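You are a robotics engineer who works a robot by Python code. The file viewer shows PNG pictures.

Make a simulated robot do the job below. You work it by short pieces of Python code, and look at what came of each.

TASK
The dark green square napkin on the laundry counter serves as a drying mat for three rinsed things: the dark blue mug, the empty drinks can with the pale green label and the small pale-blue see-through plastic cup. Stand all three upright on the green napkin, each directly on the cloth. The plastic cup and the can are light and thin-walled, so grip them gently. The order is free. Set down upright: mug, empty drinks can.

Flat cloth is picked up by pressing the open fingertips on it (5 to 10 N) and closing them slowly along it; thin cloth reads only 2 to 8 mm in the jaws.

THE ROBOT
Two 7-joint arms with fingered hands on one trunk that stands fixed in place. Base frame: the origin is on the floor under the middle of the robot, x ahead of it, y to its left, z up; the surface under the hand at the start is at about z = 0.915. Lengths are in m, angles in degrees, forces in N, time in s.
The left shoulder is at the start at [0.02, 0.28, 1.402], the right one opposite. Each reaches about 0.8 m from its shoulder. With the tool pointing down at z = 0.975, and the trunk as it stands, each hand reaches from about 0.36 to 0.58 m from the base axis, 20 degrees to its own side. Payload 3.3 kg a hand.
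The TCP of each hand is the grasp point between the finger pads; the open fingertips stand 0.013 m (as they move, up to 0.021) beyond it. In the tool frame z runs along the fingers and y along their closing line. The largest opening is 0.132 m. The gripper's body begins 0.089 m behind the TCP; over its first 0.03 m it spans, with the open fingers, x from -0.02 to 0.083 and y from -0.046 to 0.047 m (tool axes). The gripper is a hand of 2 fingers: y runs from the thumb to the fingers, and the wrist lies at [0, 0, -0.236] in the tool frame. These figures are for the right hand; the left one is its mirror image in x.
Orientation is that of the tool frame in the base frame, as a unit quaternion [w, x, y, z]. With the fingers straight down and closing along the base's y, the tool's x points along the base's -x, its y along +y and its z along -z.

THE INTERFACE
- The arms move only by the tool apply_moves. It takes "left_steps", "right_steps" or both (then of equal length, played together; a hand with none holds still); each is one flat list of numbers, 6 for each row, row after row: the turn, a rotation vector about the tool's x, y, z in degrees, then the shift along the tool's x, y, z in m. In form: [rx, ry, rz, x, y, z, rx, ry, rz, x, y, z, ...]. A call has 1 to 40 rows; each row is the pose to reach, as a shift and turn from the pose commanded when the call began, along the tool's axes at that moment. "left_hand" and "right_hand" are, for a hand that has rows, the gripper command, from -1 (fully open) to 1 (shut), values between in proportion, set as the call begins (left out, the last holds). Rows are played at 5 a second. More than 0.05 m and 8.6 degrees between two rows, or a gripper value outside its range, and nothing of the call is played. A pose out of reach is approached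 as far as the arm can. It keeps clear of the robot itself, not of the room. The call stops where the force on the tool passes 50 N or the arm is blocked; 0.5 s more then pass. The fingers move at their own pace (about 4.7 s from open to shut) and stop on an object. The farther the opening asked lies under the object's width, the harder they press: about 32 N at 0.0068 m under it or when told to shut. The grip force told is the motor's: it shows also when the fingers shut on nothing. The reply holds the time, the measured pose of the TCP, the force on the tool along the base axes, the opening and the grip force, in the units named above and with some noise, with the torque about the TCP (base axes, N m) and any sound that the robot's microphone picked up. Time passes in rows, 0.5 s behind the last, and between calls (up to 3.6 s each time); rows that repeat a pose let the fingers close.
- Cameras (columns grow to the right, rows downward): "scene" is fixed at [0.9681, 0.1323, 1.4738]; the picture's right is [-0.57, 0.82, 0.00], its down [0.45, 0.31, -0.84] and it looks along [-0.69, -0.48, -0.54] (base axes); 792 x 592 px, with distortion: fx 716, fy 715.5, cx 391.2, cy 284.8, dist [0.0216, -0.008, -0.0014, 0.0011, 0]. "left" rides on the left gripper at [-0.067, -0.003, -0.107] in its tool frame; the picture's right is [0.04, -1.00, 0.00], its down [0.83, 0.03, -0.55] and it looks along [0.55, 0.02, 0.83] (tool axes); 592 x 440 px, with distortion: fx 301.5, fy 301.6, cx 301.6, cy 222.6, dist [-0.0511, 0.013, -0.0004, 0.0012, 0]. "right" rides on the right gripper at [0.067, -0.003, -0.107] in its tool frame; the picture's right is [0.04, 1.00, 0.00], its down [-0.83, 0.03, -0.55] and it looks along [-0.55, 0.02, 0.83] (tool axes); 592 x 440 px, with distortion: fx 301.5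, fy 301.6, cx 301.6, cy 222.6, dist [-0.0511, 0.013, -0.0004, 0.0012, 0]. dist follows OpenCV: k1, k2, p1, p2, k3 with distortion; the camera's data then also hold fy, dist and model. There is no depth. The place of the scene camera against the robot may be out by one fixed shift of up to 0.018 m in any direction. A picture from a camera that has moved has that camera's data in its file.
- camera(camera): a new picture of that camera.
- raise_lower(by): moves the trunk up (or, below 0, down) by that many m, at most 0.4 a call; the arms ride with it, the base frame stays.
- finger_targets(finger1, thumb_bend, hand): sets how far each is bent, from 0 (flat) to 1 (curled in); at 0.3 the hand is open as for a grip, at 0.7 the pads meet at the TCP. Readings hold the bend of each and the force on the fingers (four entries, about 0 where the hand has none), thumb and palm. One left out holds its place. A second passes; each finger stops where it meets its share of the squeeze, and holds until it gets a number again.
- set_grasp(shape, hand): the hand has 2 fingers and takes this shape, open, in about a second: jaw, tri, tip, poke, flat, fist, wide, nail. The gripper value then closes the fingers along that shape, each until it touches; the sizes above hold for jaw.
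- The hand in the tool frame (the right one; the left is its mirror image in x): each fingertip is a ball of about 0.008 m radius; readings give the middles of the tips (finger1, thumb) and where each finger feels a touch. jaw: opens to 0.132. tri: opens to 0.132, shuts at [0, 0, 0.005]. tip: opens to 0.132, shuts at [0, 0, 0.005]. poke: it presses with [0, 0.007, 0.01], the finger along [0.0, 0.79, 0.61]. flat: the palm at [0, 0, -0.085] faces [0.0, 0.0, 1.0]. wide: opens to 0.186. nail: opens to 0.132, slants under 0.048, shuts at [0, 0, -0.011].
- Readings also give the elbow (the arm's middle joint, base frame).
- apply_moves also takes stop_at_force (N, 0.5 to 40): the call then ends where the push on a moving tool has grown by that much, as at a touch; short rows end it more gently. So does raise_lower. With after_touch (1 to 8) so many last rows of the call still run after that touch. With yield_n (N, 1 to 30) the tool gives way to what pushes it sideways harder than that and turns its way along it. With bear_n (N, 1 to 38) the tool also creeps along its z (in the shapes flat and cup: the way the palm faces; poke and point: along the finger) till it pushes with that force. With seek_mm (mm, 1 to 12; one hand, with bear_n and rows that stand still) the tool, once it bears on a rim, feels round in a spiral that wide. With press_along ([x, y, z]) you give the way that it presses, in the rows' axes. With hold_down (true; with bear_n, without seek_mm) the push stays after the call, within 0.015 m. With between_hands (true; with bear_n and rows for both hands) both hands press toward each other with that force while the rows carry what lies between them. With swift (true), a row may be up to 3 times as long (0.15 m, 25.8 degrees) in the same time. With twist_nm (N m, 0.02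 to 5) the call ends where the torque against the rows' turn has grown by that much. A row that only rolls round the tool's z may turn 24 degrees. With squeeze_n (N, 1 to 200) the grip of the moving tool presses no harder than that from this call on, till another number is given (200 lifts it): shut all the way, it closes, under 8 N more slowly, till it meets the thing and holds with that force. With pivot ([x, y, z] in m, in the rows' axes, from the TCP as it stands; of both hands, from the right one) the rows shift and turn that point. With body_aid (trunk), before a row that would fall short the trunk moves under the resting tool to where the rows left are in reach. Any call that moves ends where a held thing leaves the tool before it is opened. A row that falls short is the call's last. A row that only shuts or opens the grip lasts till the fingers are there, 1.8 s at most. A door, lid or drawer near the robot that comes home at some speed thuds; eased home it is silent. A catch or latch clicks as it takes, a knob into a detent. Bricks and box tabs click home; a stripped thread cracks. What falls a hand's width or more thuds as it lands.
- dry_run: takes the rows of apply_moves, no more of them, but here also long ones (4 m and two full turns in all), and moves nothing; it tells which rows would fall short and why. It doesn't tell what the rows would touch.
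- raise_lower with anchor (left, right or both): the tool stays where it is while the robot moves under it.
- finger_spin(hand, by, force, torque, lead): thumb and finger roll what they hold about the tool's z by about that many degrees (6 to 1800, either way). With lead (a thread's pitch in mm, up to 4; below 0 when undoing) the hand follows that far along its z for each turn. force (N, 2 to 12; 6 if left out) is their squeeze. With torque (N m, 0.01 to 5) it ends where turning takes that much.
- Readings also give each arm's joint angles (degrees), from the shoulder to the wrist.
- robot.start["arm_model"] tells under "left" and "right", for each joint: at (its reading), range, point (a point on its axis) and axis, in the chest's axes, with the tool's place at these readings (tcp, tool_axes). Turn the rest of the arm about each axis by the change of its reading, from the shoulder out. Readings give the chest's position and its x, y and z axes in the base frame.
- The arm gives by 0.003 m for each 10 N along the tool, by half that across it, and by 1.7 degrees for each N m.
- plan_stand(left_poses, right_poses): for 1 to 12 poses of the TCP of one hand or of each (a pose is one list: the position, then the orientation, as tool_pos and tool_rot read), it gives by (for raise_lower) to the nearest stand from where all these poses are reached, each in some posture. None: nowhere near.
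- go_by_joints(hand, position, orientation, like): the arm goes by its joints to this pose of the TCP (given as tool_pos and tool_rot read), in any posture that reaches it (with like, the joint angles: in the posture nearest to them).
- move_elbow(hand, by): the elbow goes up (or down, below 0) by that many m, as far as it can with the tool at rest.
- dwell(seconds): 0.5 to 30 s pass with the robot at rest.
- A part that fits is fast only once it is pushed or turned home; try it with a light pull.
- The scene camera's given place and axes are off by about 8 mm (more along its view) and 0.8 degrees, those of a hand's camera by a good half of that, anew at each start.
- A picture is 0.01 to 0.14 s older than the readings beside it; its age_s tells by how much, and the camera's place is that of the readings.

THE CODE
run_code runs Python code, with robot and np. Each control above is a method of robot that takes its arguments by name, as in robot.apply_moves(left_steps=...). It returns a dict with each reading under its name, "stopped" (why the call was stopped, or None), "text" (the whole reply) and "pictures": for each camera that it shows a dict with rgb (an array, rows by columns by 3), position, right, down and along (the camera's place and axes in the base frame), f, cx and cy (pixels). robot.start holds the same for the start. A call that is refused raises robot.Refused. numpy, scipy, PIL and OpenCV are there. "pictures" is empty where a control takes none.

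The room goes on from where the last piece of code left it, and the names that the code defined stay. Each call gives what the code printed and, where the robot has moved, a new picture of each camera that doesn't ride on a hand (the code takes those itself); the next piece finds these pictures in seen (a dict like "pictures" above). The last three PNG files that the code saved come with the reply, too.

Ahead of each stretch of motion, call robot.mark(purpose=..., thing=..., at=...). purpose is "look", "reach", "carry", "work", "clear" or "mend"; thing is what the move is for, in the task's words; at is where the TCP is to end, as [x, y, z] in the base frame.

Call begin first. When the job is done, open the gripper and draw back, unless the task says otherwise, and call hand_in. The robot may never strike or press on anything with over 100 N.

Request:
begin()

```text
The code runs in /workdir/runs/start0.
time: 0.0
left_tool_pos: [0.2811, -0.0357, 1.1931]
left_tool_rot: [0.0, 0.0, 1.0, 0.001]
left_force: [0.6, -0.6, -0.3]
left_moment: [-0.02, -0.03, 0.0]
left_gripper_width: 0.132
left_grip_force: 0.0
left_shape: jaw
left_bend: [0.3, 0.3]
left_finger forces: [0.0, 0.0, 0.0, 0.0, 0.1, 0.0]
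left_fingertips: [[-0.0005, 0.074, 0.0046], [0.0001, -0.075, 0.005]]
left_joint angles: [112.5, -15.9, -90.4, 88.3, -83.7, 21.6, -74.7]
left_elbow: [0.2731, 0.1745, 1.5056]
right_tool_pos: [0.2694, -0.4095, 1.2151]
right_tool_rot: [-0.001, 0.0, 1.0, 0.0]
right_force: [-0.7, 0.9, -0.3]
right_moment: [-0.01, 0.02, 0.04]
right_gripper_width: 0.1318
right_grip_force: 0.0
right_shape: jaw
right_bend: [0.3, 0.3]
right_finger forces: [0.0, 0.0, 0.0, 0.0, 0.0, 0.0]
right_fingertips: [[0.0005, 0.0747, 0.0054], [-0.0009, -0.0742, 0.0047]]
right_joint angles: [-13.5, 126.0, 20.0, 130.8, -67.7, 27.5, 57.1]
right_elbow: [0.0889, -0.5101, 1.5692]
trunk travel left (down, up): [-0.683, 0.078]
chest position: [0.0059, -0.0038, 1.4006]
chest axes: [[1.0, 0.0004, -0.0038], [-0.0004, 1.0, 0.0023], [0.0038, -0.0023, 1.0]]
at 0 s; pictures: scene
```

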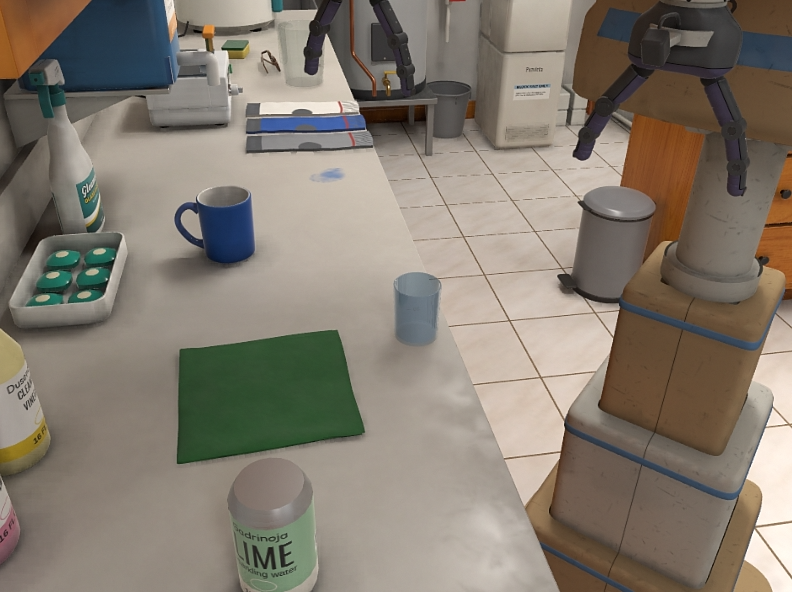

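```python
from PIL import Image
import json
print({k:v for k,v in robot.start.items() if k not in('pictures','text')})
P={}
for c in ['scene','left','right']:
    r=robot.camera(camera=c)
    p=r['pictures'][c]; P[c]=p
    print(c,{k:v for k,v in p.items() if k!='rgb'})
    im=Image.fromarray(p['rgb']); im=im.resize((im.width*2,im.height*2),Image.LANCZOS); im.save(c+'0.png')
```

```text
{'stopped': None, 'time': 0.0, 'left_tool_pos': [0.2811, -0.0357, 1.1931], 'left_tool_rot': [0.0, 0.0, 1.0, 0.001], 'left_force': [0.6, -0.6, -0.3], 'left_moment': [-0.02, -0.03, 0.0], 'left_gripper_width': 0.132, 'left_grip_force': 0.0, 'left_shape': 'jaw', 'left_bend': [0.3, 0.3], 'left_finger forces': [0.0, 0.0, 0.0, 0.0, 0.1, 0.0], 'left_fingertips': [[-0.0005, 0.074, 0.0046], [0.0001, -0.075, 0.005]], 'left_joint angles': [112.5, -15.9, -90.4, 88.3, -83.7, 21.6, -74.7], 'left_elbow': [0.2731, 0.1745, 1.5056], 'right_tool_pos': [0.2694, -0.4095, 1.2151], 'right_tool_rot': [-0.001, 0.0, 1.0, 0.0], 'right_force': [-0.7, 0.9, -0.3], 'right_moment': [-0.01, 0.02, 0.04], 'right_gripper_width': 0.1318, 'right_grip_force': 0.0, 'right_shape': 'jaw', 'right_bend': [0.3, 0.3], 'right_finger forces': [0.0, 0.0, 0.0, 0.0, 0.0, 0.0], 'right_fingertips': [[0.0005, 0.0747, 0.0054], [-0.0009, -0.0742, 0.0047]], 'right_joint angles': [-13.5, 126.0, 20.0, 130.8, -67.7, 27.5, 57.1], 'right_elbow': [0.0889, -0.5101, 1.5692], 'trunk travel left (down, up)': [-0.683, 0.078], 'chest position': [0.0059, -0.0038, 1.4006], 'chest axes': [[1.0, 0.0004, -0.0038], [-0.0004, 1.0, 0.0023], [0.0038, -0.0023, 1.0]], 'arm_model': {'left': {'at': [112.51, -15.93, -90.44, 88.25, -83.72, 21.61, -74.66], 'range': [[-66.0, 170.0], [-23.0, 147.0], [-147.0, 147.0], [2.0, 144.0], [-84.0, 84.0], [-115.0, 115.0], [-172.0, 172.0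]], 'point': [[0.0161, 0.2174, 0.0004], [0.0161, 0.2835, 0.0003], [0.0936, 0.2596, 0.0327], [0.2674, 0.1766, 0.1053], [0.2485, -0.0224, 0.0962], [0.274, -0.0295, 0.0306], [0.2744, -0.0297, -0.0244]], 'axis': [[0.0, -1.0, 0.0023], [-0.3854, 0.0022, 0.9228], [-0.8873, 0.2737, -0.3712], [0.3873, 0.0052, -0.9219], [-0.8945, 0.2442, -0.3744], [0.2642, 0.9645, -0.0022], [-0.0057, 0.0038, 1.0]], 'slides': [False, False, False, False, False, False, False], 'tcp': [0.2754, -0.0304, -0.2058], 'tool_axes': [[-1.0, -0.0004, -0.0057], [-0.0003, 1.0, -0.0038], [0.0057, -0.0038, -1.0]]}, 'right': {'at': [-13.53, 125.98, 20.0, 130.79, -67.67, 27.54, 57.07], 'range': [[-66.0, 170.0], [-23.0, 147.0], [-147.0, 147.0], [2.0, 144.0], [-84.0, 84.0], [-115.0, 115.0], [-172.0, 172.0]], 'point': [[0.0161, -0.2109, 0.0014], [0.0161, -0.2769, 0.0016], [0.028, -0.3475, 0.0517], [0.0833, -0.5065, 0.1701], [0.2334, -0.3854, 0.1168], [0.2612, -0.4034, 0.0543], [0.2615, -0.4036, -0.0007]], 'axis': [[0.0, -1.0, 0.0023], [-0.9729, 0.0005, 0.2312], [0.1358, -0.8079, 0.5735], [-0.157, 0.554, 0.8176], [0.742, -0.4802, 0.4679], [0.5433, 0.8396, 0.0001], [0.0054, -0.0033, -1.0]], 'slides': [False, False, False, False, False, False, False], 'tcp': [0.2625, -0.4042, -0.182], 'tool_axes': [[-1.0, -0.0004, -0.0054], [-0.0004, 1.0, -0.0033], [0.0054, -0.0033, -1.0]]}}}
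scene {'position': array([0.9681, 0.1323, 1.4738]), 'right': array([-0.567 ,  0.8237,  0.    ]), 'down': array([ 0.4452,  0.3064, -0.8414]), 'along': array([-0.6931, -0.4771, -0.5404]), 'f': 716.0, 'cx': 391.2, 'cy': 284.8, 'fy': 715.5, 'dist': array([ 0.0216, -0.008 , -0.0014,  0.0011,  0.    ]), 'model': 'radial', 'age_s': 0.114}
left {'position': array([ 0.3489, -0.0394,  1.3   ]), 'right': array([-0.0406, -0.9992, -0.0016]), 'down': array([-0.832 ,  0.0329,  0.5538]), 'along': array([-0.5533,  0.0238, -0.8326]), 'f': 301.5, 'cx': 301.6, 'cy': 222.6, 'fy': 301.6, 'dist': array([-0.0511,  0.013 , -0.0004,  0.0012,  0.    ]), 'model': 'radial', 'age_s': 0.126}
right {'position': array([ 0.2005, -0.4133,  1.3207]), 'right': array([-0.0413,  0.9991,  0.0028]), 'down': array([0.8334, 0.0329, 0.5516]), 'along': array([ 0.5511,  0.0251, -0.8341]), 'f': 301.5, 'cx': 301.6, 'cy': 222.6, 'fy': 301.6, 'dist': array([-0.0511,  0.013 , -0.0004,  0.0012,  0.    ]), 'model': 'radial', 'age_s': 0.128}
at 0 s; pictures: scene0.png, left0.png, right0.png
```

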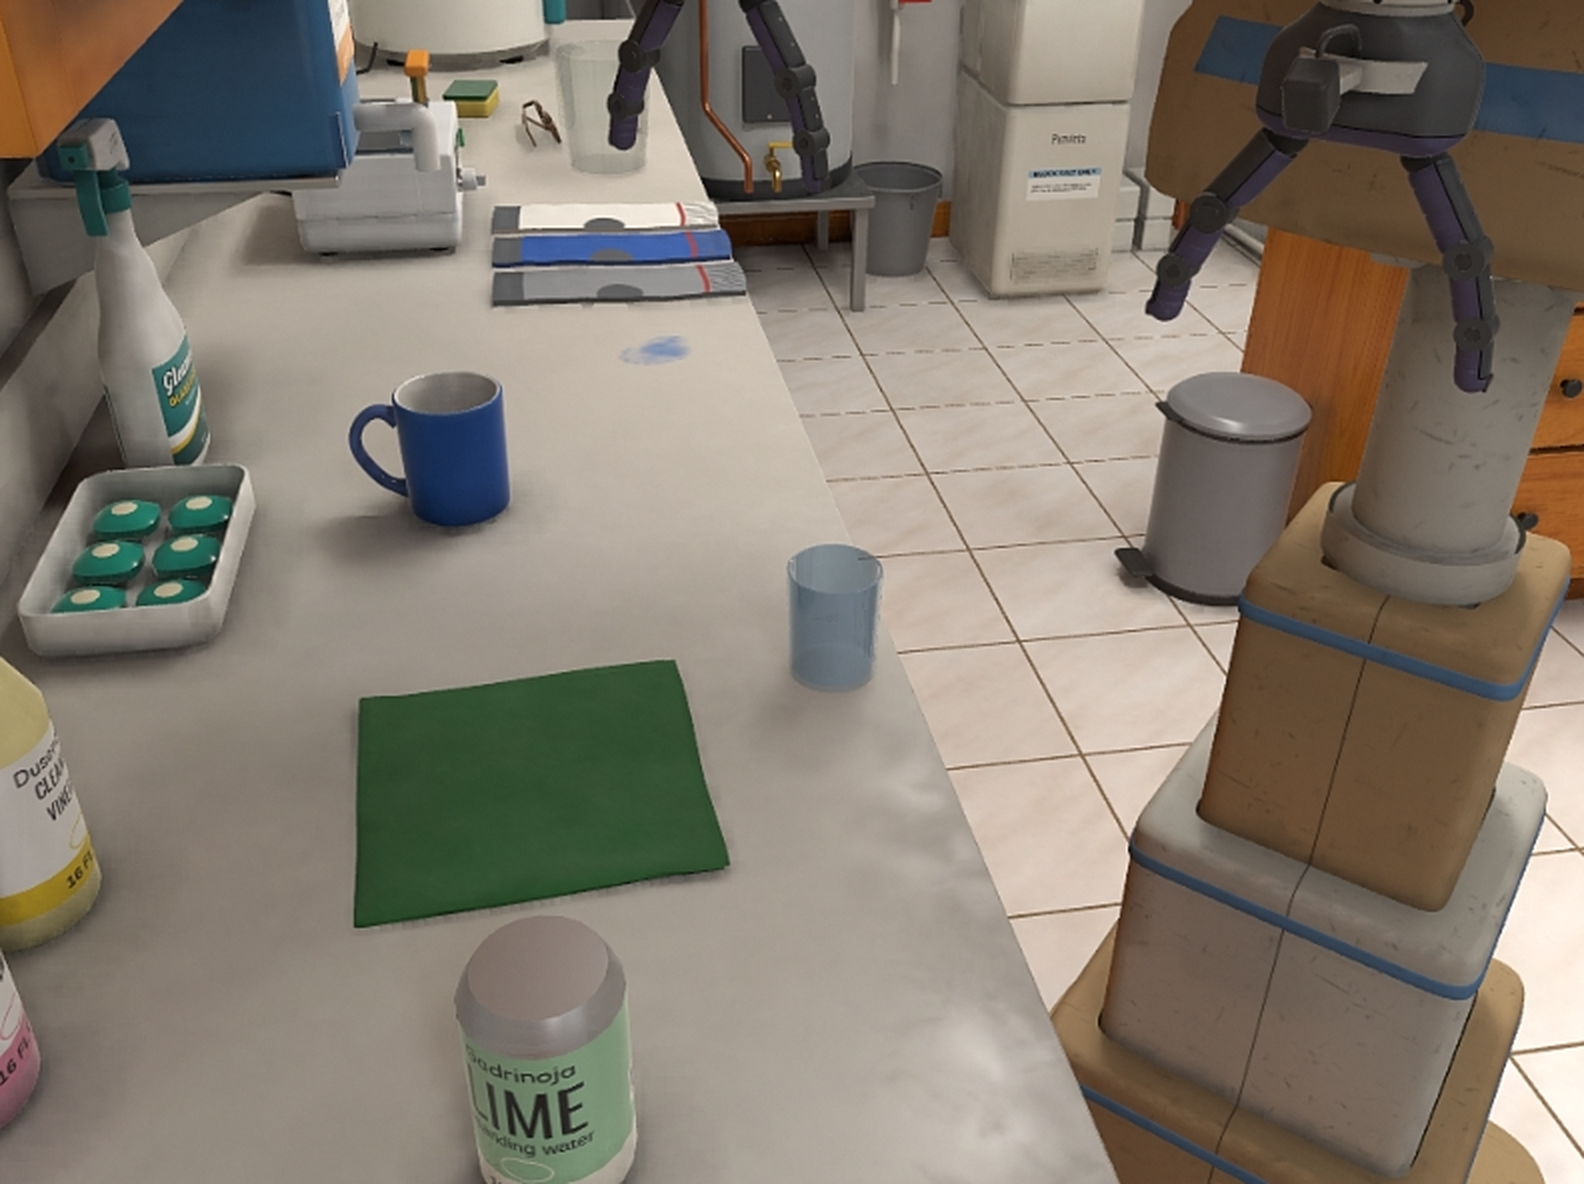

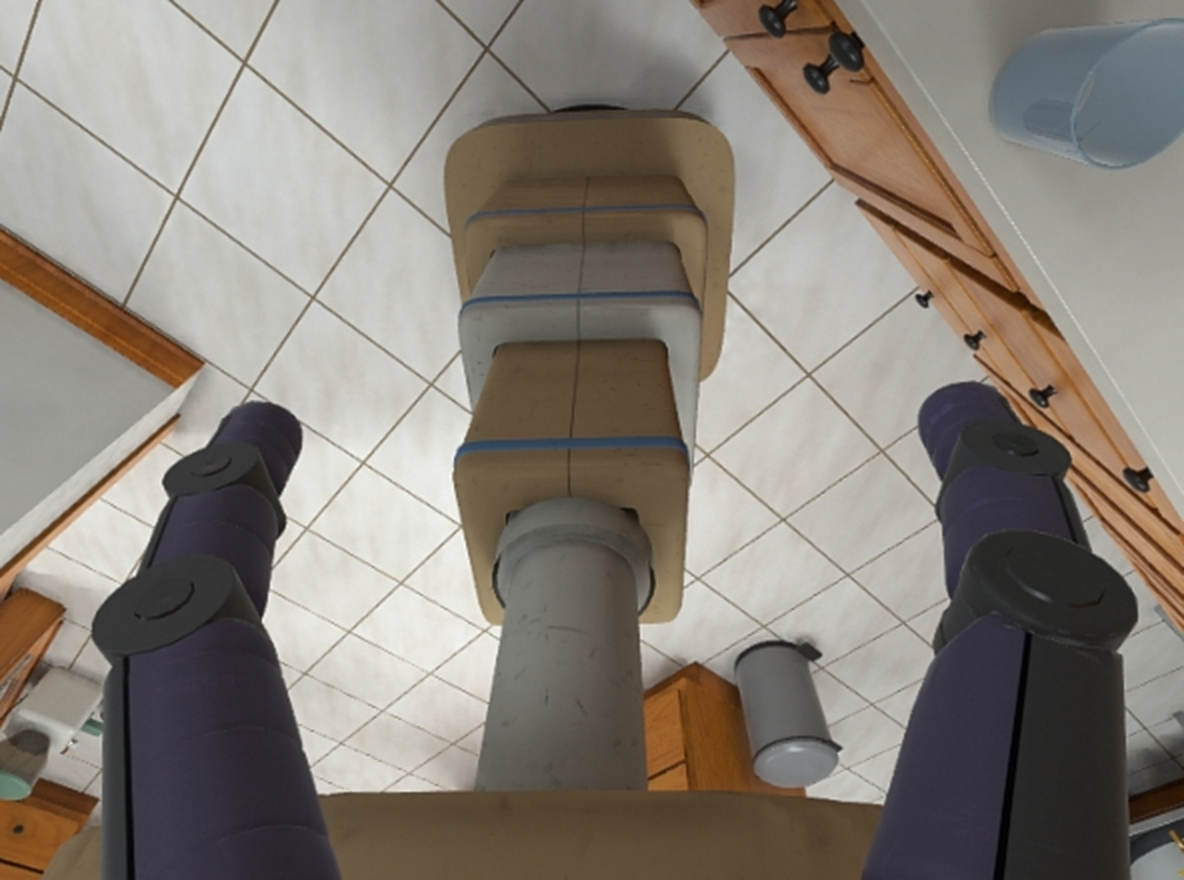

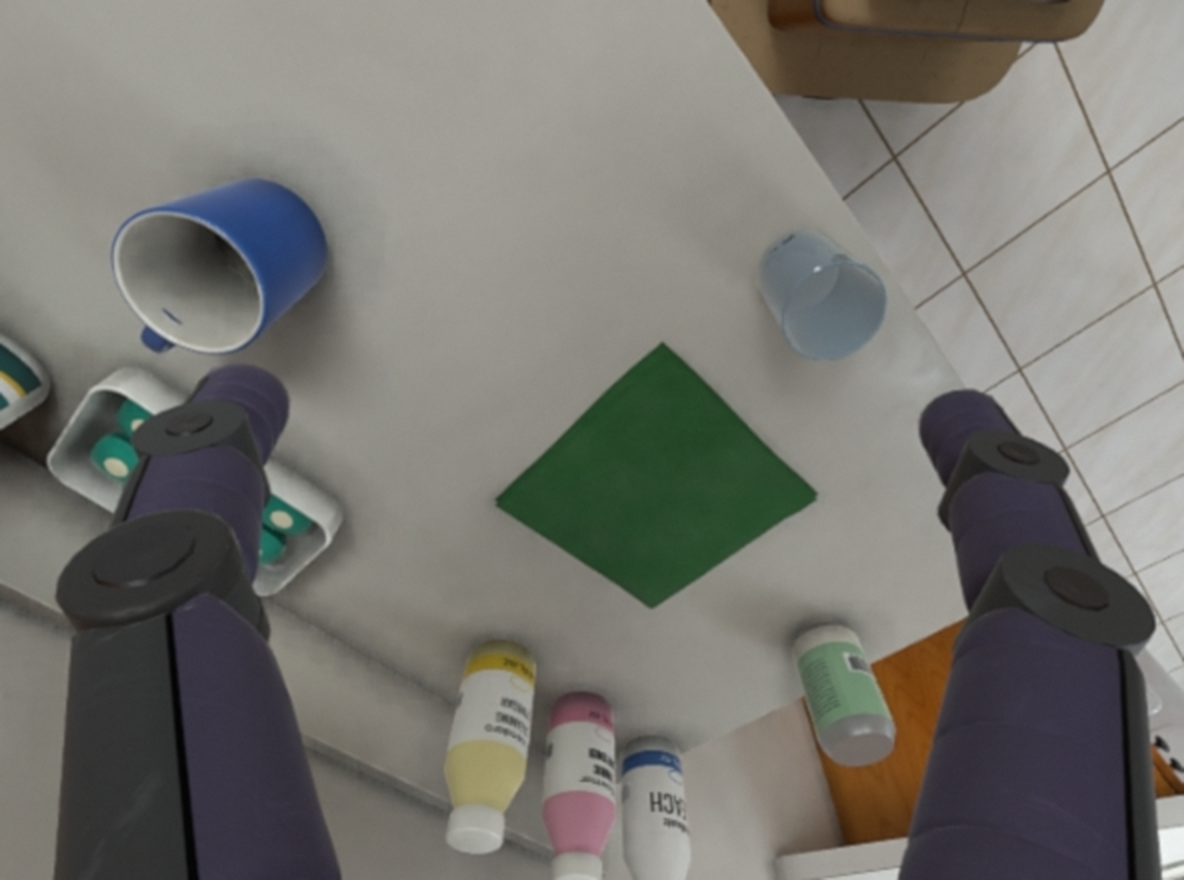

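```python
import cv2
from scipy.spatial.transform import Rotation as Rot
from scipy.optimize import least_squares
def K(p): return np.array([[p['f'],0,p['cx']],[0,p['fy'],p['cy']],[0,0,1]])
def ray(p,u,v):
    n=cv2.undistortPoints(np.array([[[u,v]]],float),K(p),np.array(p['dist'],float))[0,0]
    d=n[0]*np.array(p['right'])+n[1]*np.array(p['down'])+np.array(p['along'])
    return d/np.linalg.norm(d)
def onz(p,u,v,z):
    d=ray(p,u,v);o=np.array(p['position']);return o+d*(z-o[2])/d[2]
def proj(p,X):
    X=np.atleast_2d(np.array(X,float))-np.array(p['position'])
    R=np.array([p['right'],p['down'],p['along']])
    c=X@R.T
    return cv2.projectPoints(c,np.zeros(3),np.zeros(3),K(p),np.array(p['dist'],float))[0][:,0]
def tri(obs):
    A=np.zeros((3,3));b=np.zeros(3)
    for p,u,v in obs:
        d=ray(p,u,v);M=np.eye(3)-np.outer(d,d);A+=M;b+=M@np.array(p['position'])
    X=np.linalg.solve(A,b)
    return X,[round(float(np.linalg.norm(np.cross(ray(p,u,v),X-np.array(p['position'])))),4) for p,u,v in obs]
def crop(p,box,name,s=6):
    im=Image.fromarray(p['rgb']).crop(box); im=im.resize((im.width*s,im.height*s),Image.BICUBIC); im.save(name)
np.set_printoptions(precision=4,suppress=True)
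S=P['scene'];Rr=P['right'];L=P['left']
h=lambda u,v:((u+.5)/2-.5,(v+.5)/2-.5)
ns=[(675,660),(729,867),(355,926),(360,698)]
nr=[(662,343),(817,495),(652,607),(496,500)]
for a,b in zip(ns,nr):
    print(tri([(S,*h(*a)),(Rr,*h(*b))]),onz(S,*h(*a),.915),onz(Rr,*h(*b),.915))
print('mug top',tri([(S,*h(447,393)),(Rr,*h(187,281))]))
print('cup top',tri([(S,*h(835,569)),(Rr,*h(834,311))]))
print('can top',tri([(S,*h(540,966)),(Rr,*h(861,747))]))
print('tips L',proj(S,[[.2811,-.0357+.074,1.1931-.005],[.2811,-.0357-.075,1.1931-.005]])*2)
print('tips R',proj(S,[[.2694,-.4095+.074,1.2151-.005],[.2694,-.4095-.075,1.2151-.005]])*2)
crop(S,(160,170,290,280),'a.png',8);crop(S,(370,255,470,360),'b.png',8);crop(S,(205,440,345,592),'c.png',7)
```

```text
(array([ 0.3786, -0.3613,  0.9115]), [0.0009, 0.0009]) [ 0.3819 -0.3574  0.915 ] [ 0.3776 -0.3625  0.915 ]
(array([ 0.5137, -0.2157,  0.9134]), [0.0006, 0.0006]) [ 0.5153 -0.2152  0.915 ] [ 0.5121 -0.216   0.915 ]
(array([ 0.6593, -0.3474,  0.9149]), [0.0024, 0.0024]) [ 0.66   -0.3499  0.915 ] [ 0.6569 -0.3457  0.915 ]
(array([ 0.5282, -0.4924,  0.9166]), [0.0017, 0.0017]) [ 0.527  -0.4965  0.915 ] [ 0.5281 -0.4913  0.915 ]
mug top (array([ 0.3086, -0.6299,  1.007 ]), [0.0029, 0.0029])
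cup top (array([ 0.3222, -0.2724,  0.9855]), [0.0, 0.0])
can top (array([ 0.6984, -0.1679,  1.035 ]), [0.0019, 0.0019])
tips L [[1448.4669  368.2078]
 [1146.9737  300.3322]]
tips R [[800.8178 177.053 ]
 [608.1144 136.0017]]
at 0 s; pictures: a.png, b.png, c.png
```

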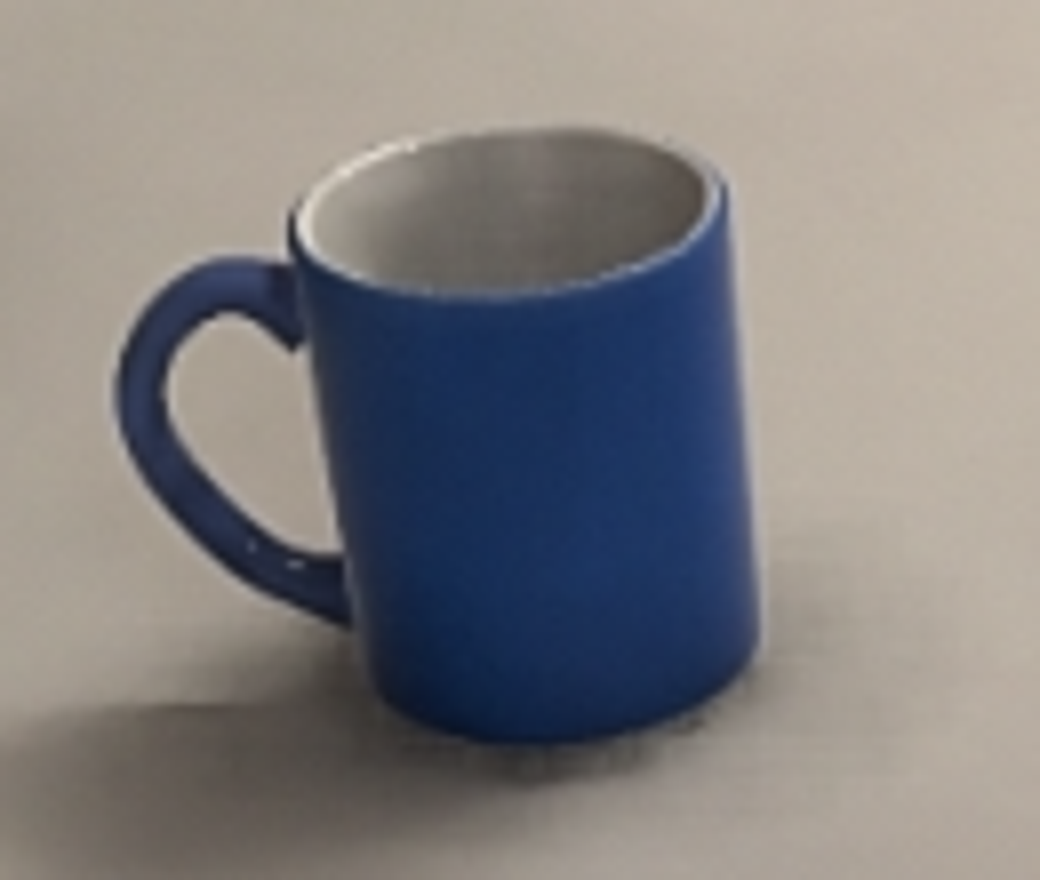

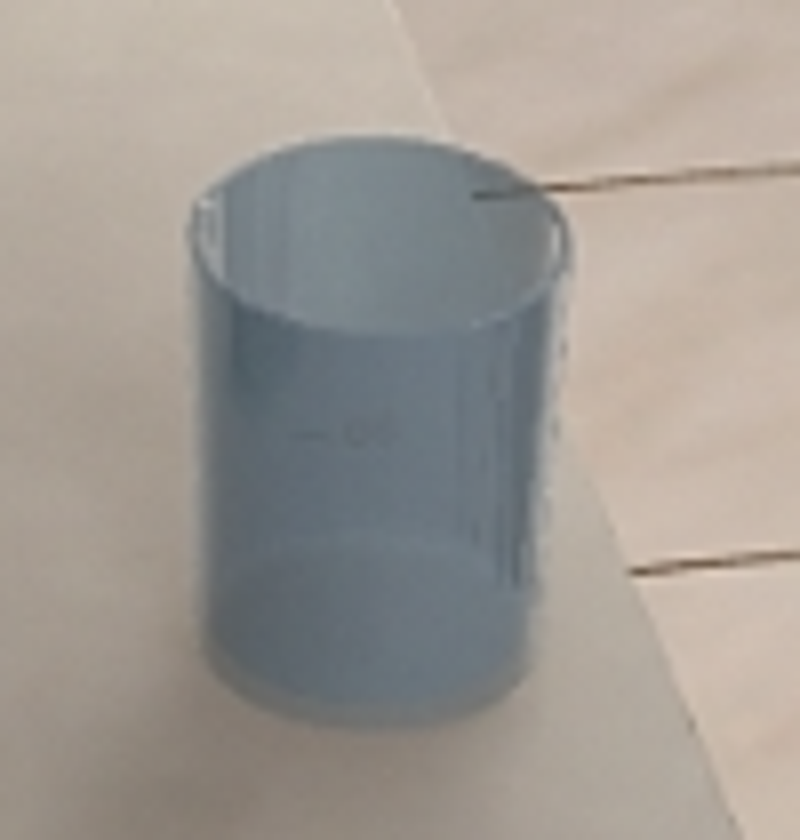

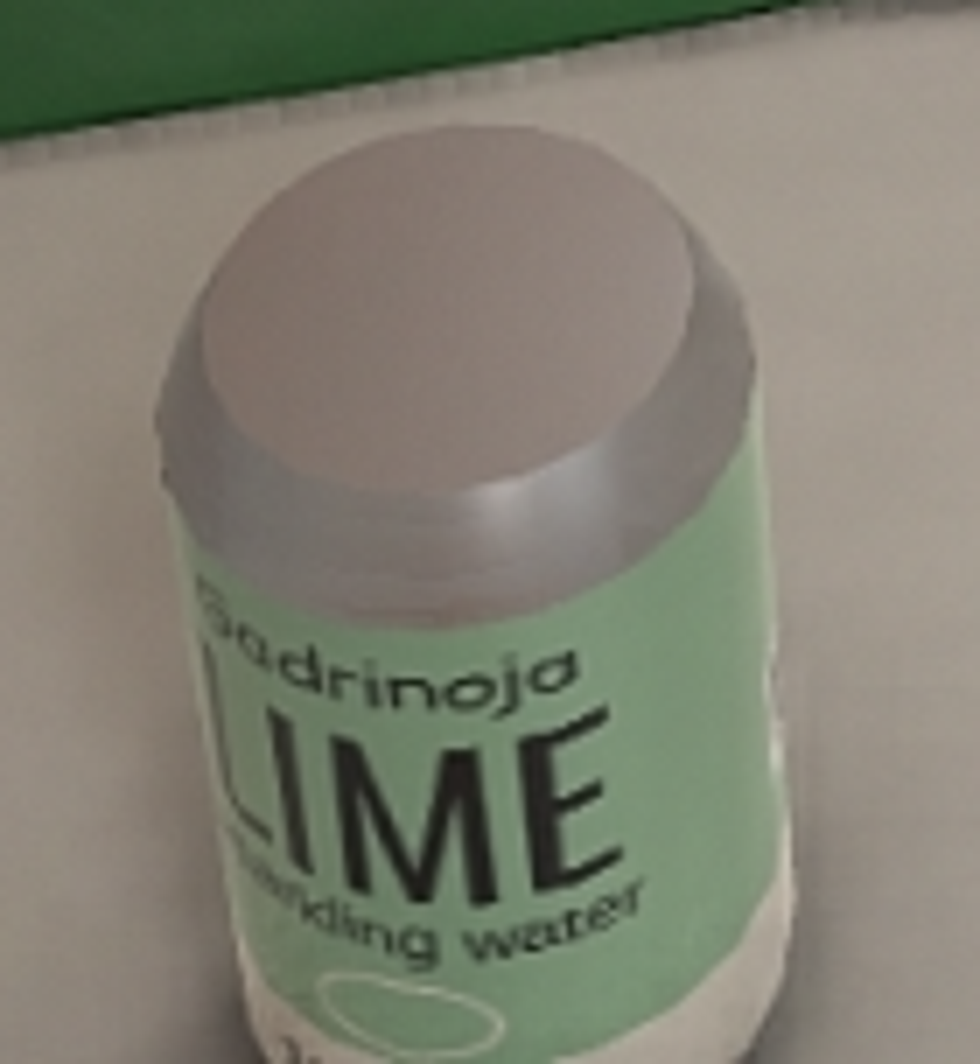

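```python
def sheet(items,name,s=8):
    ims=[Image.fromarray(p['rgb']).crop(b).resize(((b[2]-b[0])*s,(b[3]-b[1])*s),Image.BICUBIC) for p,b in items]
    W=sum(i.width for i in ims);H=max(i.height for i in ims)
    o=Image.new('RGB',(W,H));x=0
    for i in ims:o.paste(i,(x,0));x+=i.width
    o.save(name)
sheet([(S,(290,45,330,85)),(S,(390,65,430,105)),(S,(560,130,600,170)),(S,(715,165,755,205))],'a.png',10)
crop(Rr,(40,70,180,230),'b.png',7)
crop(Rr,(360,100,520,400),'c.png',4)
for uv in [(325,20),(372,145),(448,326),(557,590)]: print('edge',onz(S,*uv,.915))
for uv in [(354,0),(423,100),(480,190)]: print('edge r',onz(Rr,*uv,.915))
for uv in [(135,298),(225,352)]: print('back r',onz(Rr,*uv,.915))
for uv in [(251,330),(291,352),(326,375),(171,258),(66,184)]: print('things r',onz(Rr,*uv,.92))
print(proj(Rr,[[.2694,-.4095+.0747,1.2151-.005],[.2694,-.4095-.0742,1.2151-.005]])*2)
print(proj(L,[[.2811,-.0357+.074,1.1931-.005],[.2811,-.0357-.075,1.1931-.005]])*2)
```

```text
edge [-0.9844 -1.4834  0.915 ]
edge [-0.1676 -0.6978  0.915 ]
edge [ 0.292  -0.2417  0.915 ]
edge [0.5734 0.0346 0.915 ]
edge r [ 0.1723 -0.3557  0.915 ]
edge r [ 0.2734 -0.2529  0.915 ]
edge r [ 0.3981 -0.1308  0.915 ]
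back r [ 0.6599 -0.7226  0.915 ]
back r [ 0.8307 -0.562   0.915 ]
things r [ 0.7403 -0.4966  0.92  ]
things r [ 0.8156 -0.4108  0.92  ]
things r [ 0.9086 -0.3235  0.92  ]
things r [ 0.5483 -0.6261  0.92  ]
things r [ 0.4097 -0.7594  0.92  ]
[[942.05   440.6081]
 [264.2314 417.871 ]]
[[269.0603 431.6721]
 [945.2799 408.6702]]
at 0 s; pictures: a.png, b.png, c.png
```

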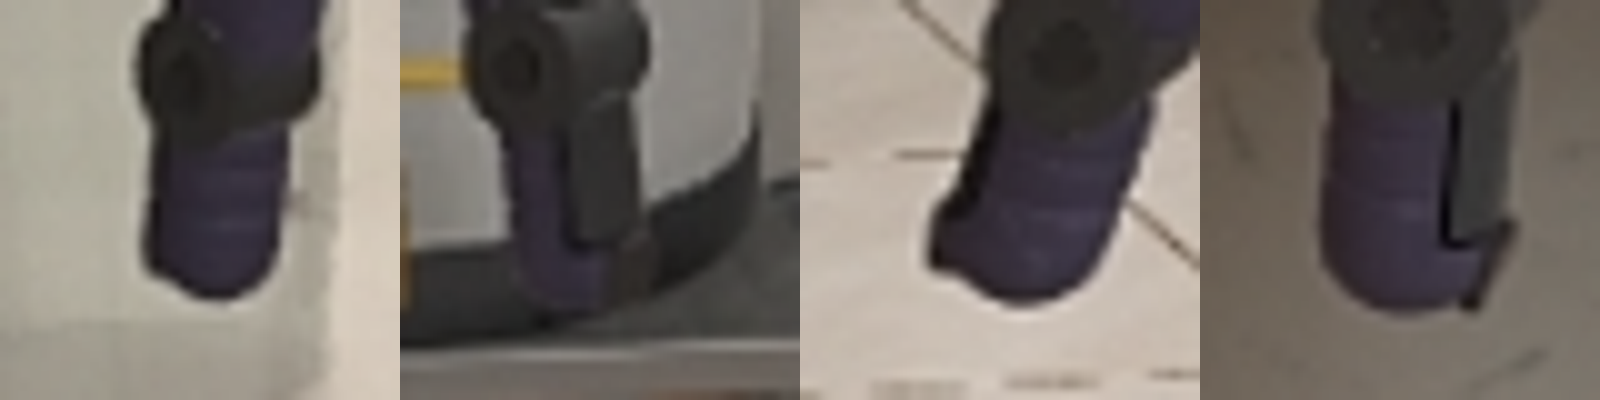

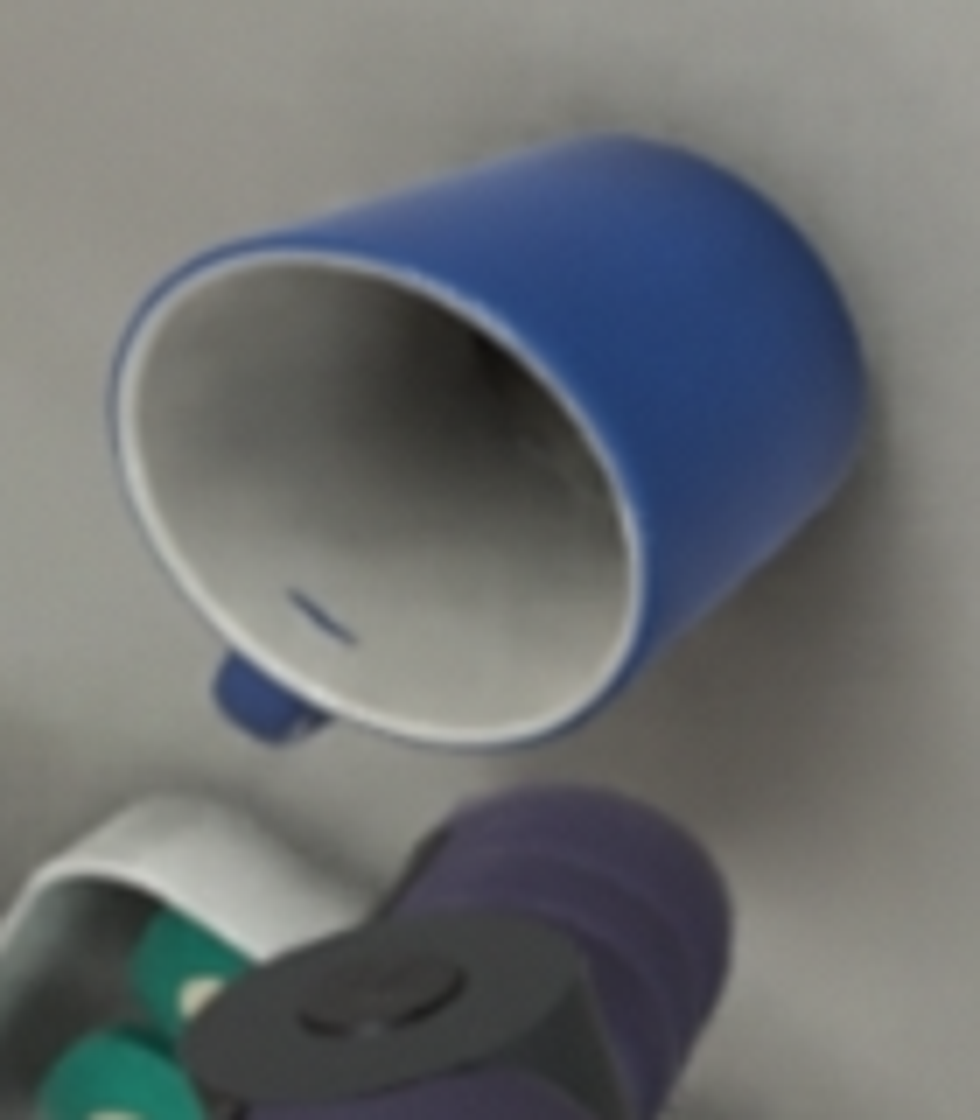

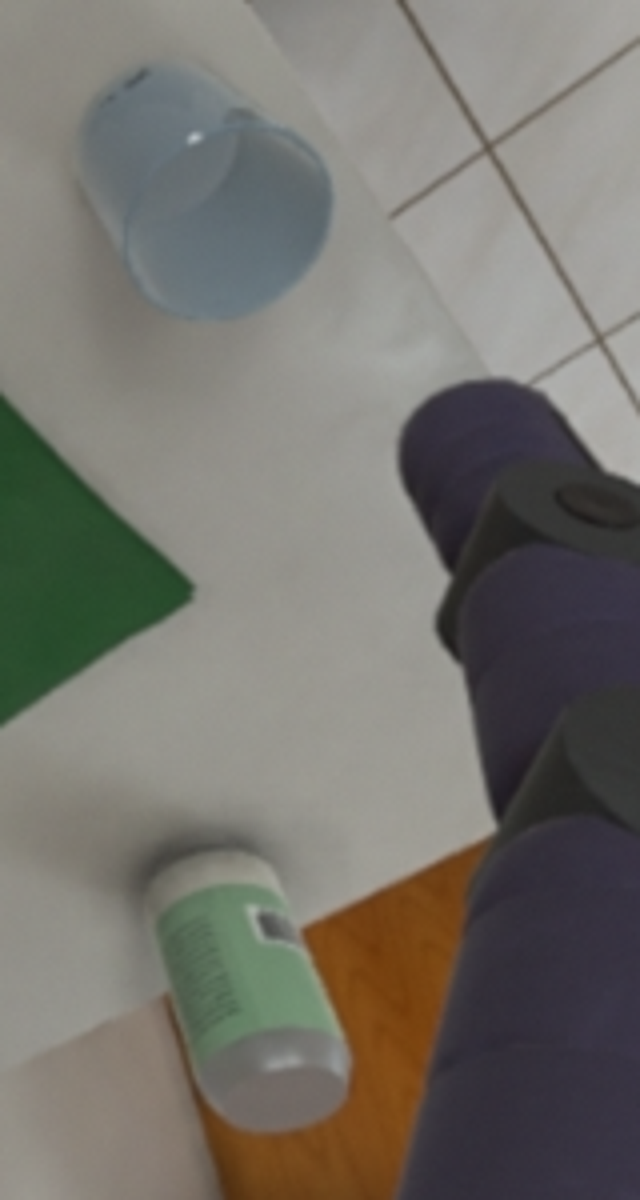

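```python
def adj(p,d):
    q=dict(p);R=np.array([p['right'],p['down'],p['along']]).T
    R2=R@Rot.from_rotvec(d[3:]).as_matrix()
    q['position']=np.array(p['position'])+R@d[:3];q['right'],q['down'],q['along']=R2.T
    return q
def cp(o,s,pts): return [((x+.5)/s-.5+o[0],(y+.5)/s-.5+o[1]) for x,y in pts]
def circ(c,r,n=180):
    t=np.linspace(0,2*np.pi,n+1);return np.c_[c[0]+r*np.cos(t),c[1]+r*np.sin(t),np.full(n+1,c[2])]
def cres(p,c,r,pts):
    C=proj(p,circ(c,r));a=C[:-1];b=C[1:];o=[]
    for q in pts:
        q=np.array(q);e=b-a;t=np.clip(((q-a)*e).sum(1)/(e*e).sum(1),0,1);d=np.linalg.norm(a+e*t[:,None]-q,axis=1);i=d.argmin()
        w=q-a[i];o.append((e[i,0]*w[1]-e[i,1]*w[0])/np.linalg.norm(e[i]))
    return np.array(o)
tipsR=np.array([[.2694,-.4095-.0745,1.2101],[.2694,-.4095+.0745,1.2101]]);tipsL=np.array([[.2811,-.0357-.075,1.1881],[.2811,-.0357+.074,1.1881]])
mugS=cp((160,170),8,[(290,228),(350,163),(450,132),(560,124),(660,143),(728,195),(660,268),(500,303),(370,287)])
mugSb=cp((160,170),8,[(390,705),(450,733),(540,744),(640,730),(720,690)])
mugR=cp((40,70),7,[(110,400),(140,305),(270,243),(420,275),(560,385),(646,560),(610,690),(480,750),(330,715),(200,620),(135,510)])
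cupS=cp((370,255),8,[(190,235),(250,165),(380,135),(500,165),(573,245),(510,310),(390,335),(260,312)])
cupSb=cp((370,255),8,[(200,640),(260,705),(370,732),(480,705),(535,640)])
cupR=cp((360,100),4,[(123,240),(150,172),(240,122),(305,142),(333,200),(300,280),(210,320),(150,298)])
cupL=cp((0,0),2,[(1071,120),(1090,72),(1130,35),(1085,157),(1120,168),(1165,148)])
canS=cp((205,440),7,[(202,320),(260,205),(380,137),(480,122),(620,165),(695,280),(640,395),(540,465),(420,492),(270,445)])
canRb=cp((360,100),4,[(146,890),(175,858),(215,848),(260,857)])
canSsh=cp((205,440),7,[(155,415),(755,360)])
canRt=cp((360,100),4,[(232,1122),(270,1133),(315,1122),(342,1095),(290,1068),(240,1080)])
def unpack(x): return x[:6],x[6:12],x[12:18],x[18],x[19:27].reshape(4,2),x[27:31],x[31:36],x[36:41]
def res0(x):
    ds,dr,dl,z0,N,mug,cup,can=unpack(x)
    s,r,l=adj(S,ds),adj(Rr,dr),adj(L,dl);o=[]
    o+=list(ds/[.009,.009,.013,.010,.010,.010]);o+=list(dr/[.003,.003,.005,.006,.006,.006]);o+=list(dl/[.003,.003,.005,.006,.006,.006]);o.append((z0-.915)/.003)
    o+=list((proj(s,np.r_[tipsR,tipsL])-[(311.3,68.5),(406.5,90.3),(582,151.7),(735,187.5)]).ravel()/1.0)
    o+=list((proj(r,tipsR)-[h(244,405),h(964,430)]).ravel()/2);o+=list((proj(l,tipsL)-[h(962,420),h(258,440)]).ravel()/2)
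    N3=np.c_[N,np.full(4,z0+.002)]
    o+=list((proj(s,N3)-[h(*a) for a in ns]).ravel());o+=list((proj(r,N3)-[h(*a) for a in nr]).ravel())
    o+=list(cres(s,mug[:3],mug[3],mugS));o+=list(cres(r,mug[:3],mug[3],mugR));o+=list(cres(s,[mug[0],mug[1],z0+.002],mug[3]-.001,mugSb)/2)
    o+=list(cres(s,cup[:3],cup[3],cupS));o+=list(cres(r,cup[:3],cup[3],cupR));o+=list(cres(l,cup[:3],cup[3],cupL)/2);o+=list(cres(s,[cup[0],cup[1],z0],cup[4],cupSb))
    o+=list(cres(s,can[:3],can[3],canS));o+=list(cres(r,can[:3],can[3],canRt));o+=list(cres(r,[can[0],can[1],z0+.005],can[4],canRb)/2);o+=list(cres(s,[can[0],can[1],can[2]-.013],can[4],canSsh))
    return np.array(o)
x0=np.r_[np.zeros(18),.915,.378,-.361,.513,-.216,.658,-.347,.528,-.492,.309,-.63,1.007,.04,.322,-.272,.986,.028,.026,.698,-.168,1.035,.027,.033]
sol=least_squares(res0,x0,x_scale=.01);X=sol.x
for n,v in zip('ds dr dl z0 N mug cup can'.split(),unpack(X)):print(n,v)
print(sol.cost,len(sol.fun),np.abs(sol.fun).max());print(np.sqrt(np.diag(np.linalg.inv(sol.jac.T@sol.jac)))[18:])
ds,dr,dl,z0,N,mug,cup,can=unpack(X)
s_,r_=adj(S,ds),adj(Rr,dr)
print('handle',tri([(s_,*cp((160,170),8,[(175,305)])[0]),(r_,*cp((40,70),7,[(255,705)])[0])]))
print('handle inner mark',onz(r_,*cp((40,70),7,[(322,617)])[0],.99), 'outer',onz(s_,*cp((160,170),8,[(113,400)])[0],.975))
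```

```text
ds [-0.001   0.0082  0.0097  0.0131 -0.0046 -0.0131]
dr [-0.0001  0.0018  0.0072 -0.0032 -0.0014  0.0018]
dl [-0.0003 -0.0019  0.0051  0.0029 -0.0012 -0.0055]
z0 0.9158311829140187
N [[ 0.3814 -0.363 ]
 [ 0.5142 -0.2188]
 [ 0.6593 -0.3478]
 [ 0.5299 -0.4929]]
mug [ 0.3158 -0.6272  1.0109  0.0391]
cup [ 0.326  -0.2769  0.9912  0.0294  0.0275]
can [ 0.6991 -0.1704  1.0364  0.0266  0.033 ]
15.507881861054345 125 1.4409012835774808
[0.0014 0.0016 0.0015 0.0018 0.0016 0.0017 0.0023 0.0017 0.0021 0.0013
 0.0018 0.0015 0.0004 0.001  0.0009 0.001  0.0003 0.0008 0.002  0.0022
 0.0018 0.0003 0.0006]
handle (array([ 0.3567, -0.6736,  0.9937]), [0.0008, 0.0008])
handle inner mark [ 0.3417 -0.6582  0.99  ] outer [ 0.366 -0.685  0.975]
at 0 s; pictures: none, as the robot has not moved
```

```python
def uvz(p): return np.array([(p[0]+p[1])/2**.5,(p[0]-p[1])/2**.5,p[2]])
o=uvz(s_['position']);print('cam',o,'mug',uvz(mug),'napkin',uvz([*N.mean(0),0]),'can',uvz(can))
for nm,uv in [('cab corner',(17,78)),('cab edge',(92,0)),('cab side',(0,79)),('shelf front',(169,91)),('shelf back',(5,95)),('spray top',(45,62)),('spray bot',(85,228))]:
    d=uvz(ray(s_,*uv));print(nm,[ (o+d*(v-o[1])/d[1]).round(3).tolist() for v in (.66,.72,.8,.9,1.0)])
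AM=robot.start['arm_model']['right']
lo,hi=np.array(AM['range']).T
def fk(q,dz=0):
    T=np.eye(4);pts=[]
    for i in range(7):
        a=np.array(AM['axis'][i]);p=np.array(AM['point'][i]);pts.append(T[:3,:3]@p+T[:3,3])
        R=Rot.from_rotvec(a/np.linalg.norm(a)*np.radians(q[i]-AM['at'][i])).as_matrix()
        M=np.eye(4);M[:3,:3]=R;M[:3,3]=p-R@p;T=T@M
    C=np.array(robot.start['chest axes']).T;c=np.array(robot.start['chest position'])+[0,0,dz]
    return C@(T[:3,:3]@AM['tcp']+T[:3,3])+c, C@T[:3,:3]@np.array(AM['tool_axes']).T,[C@p+c for p in pts]
R0=Rot.from_quat([0,1,0,0])
def ori(yaw,tilt): return Rot.from_euler('z',yaw,degrees=True)*Rot.from_euler('y',-tilt,degrees=True)*R0
def wq(R): q=R.as_quat();return [float(q[3]),*map(float,q[:3])]
def pose(p,R): return [*map(float,p),*wq(R)]
for t in (35,45,50,55,60,70):
    print('can',t,robot.plan_stand(right_poses=[pose([.703,-.17,.995],ori(9,t)),pose([.703,-.17,1.04],ori(9,t)),pose([.53,-.295,.995],ori(0,t))])['text'])
for t in (0,10,20,30):
    print('mug',t,robot.plan_stand(right_poses=[pose([.316,-.627,.98],ori(-48,t)),pose([.528,-.405,.98],ori(-30,t)),pose([.528,-.405,1.06],ori(-30,t))])['text'])
```

```text
cam [0.7742 0.5913 1.4616] mug [-0.2202  0.6668  1.0109] napkin [0.1171 0.62   0.    ] can [0.3739 0.6148 1.0364]
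cab corner [[0.557, 0.66, 1.403], [0.366, 0.72, 1.351], [0.113, 0.8, 1.283], [-0.204, 0.9, 1.197], [-0.521, 1.0, 1.111]]
cab edge [[0.438, 0.66, 1.402], [0.144, 0.72, 1.35], [-0.248, 0.8, 1.28], [-0.738, 0.9, 1.193], [-1.228, 1.0, 1.106]]
cab side [[0.57, 0.66, 1.406], [0.391, 0.72, 1.358], [0.153, 0.8, 1.293], [-0.144, 0.9, 1.213], [-0.442, 1.0, 1.132]]
shelf front [[0.243, 0.66, 1.305], [-0.221, 0.72, 1.168], [-0.84, 0.8, 0.986], [-1.614, 0.9, 0.758], [-2.387, 1.0, 0.53]]
shelf back [[0.57, 0.66, 1.402], [0.391, 0.72, 1.35], [0.152, 0.8, 1.28], [-0.146, 0.9, 1.193], [-0.444, 1.0, 1.106]]
spray top [[0.526, 0.66, 1.399], [0.309, 0.72, 1.345], [0.021, 0.8, 1.272], [-0.341, 0.9, 1.181], [-0.702, 1.0, 1.091]]
spray bot [[0.528, 0.66, 1.34], [0.312, 0.72, 1.235], [0.025, 0.8, 1.094], [-0.334, 0.9, 0.917], [-0.694, 1.0, 0.741]]
can 35 by: None
can 45 by: -0.2
can 50 by: -0.2
can 55 by: -0.3
can 60 by: -0.3
can 70 by: -0.3
mug 0 by: -0.2
mug 10 by: -0.1
mug 20 by: -0.1
mug 30 by: -0.1
at 0 s; pictures: scene
```

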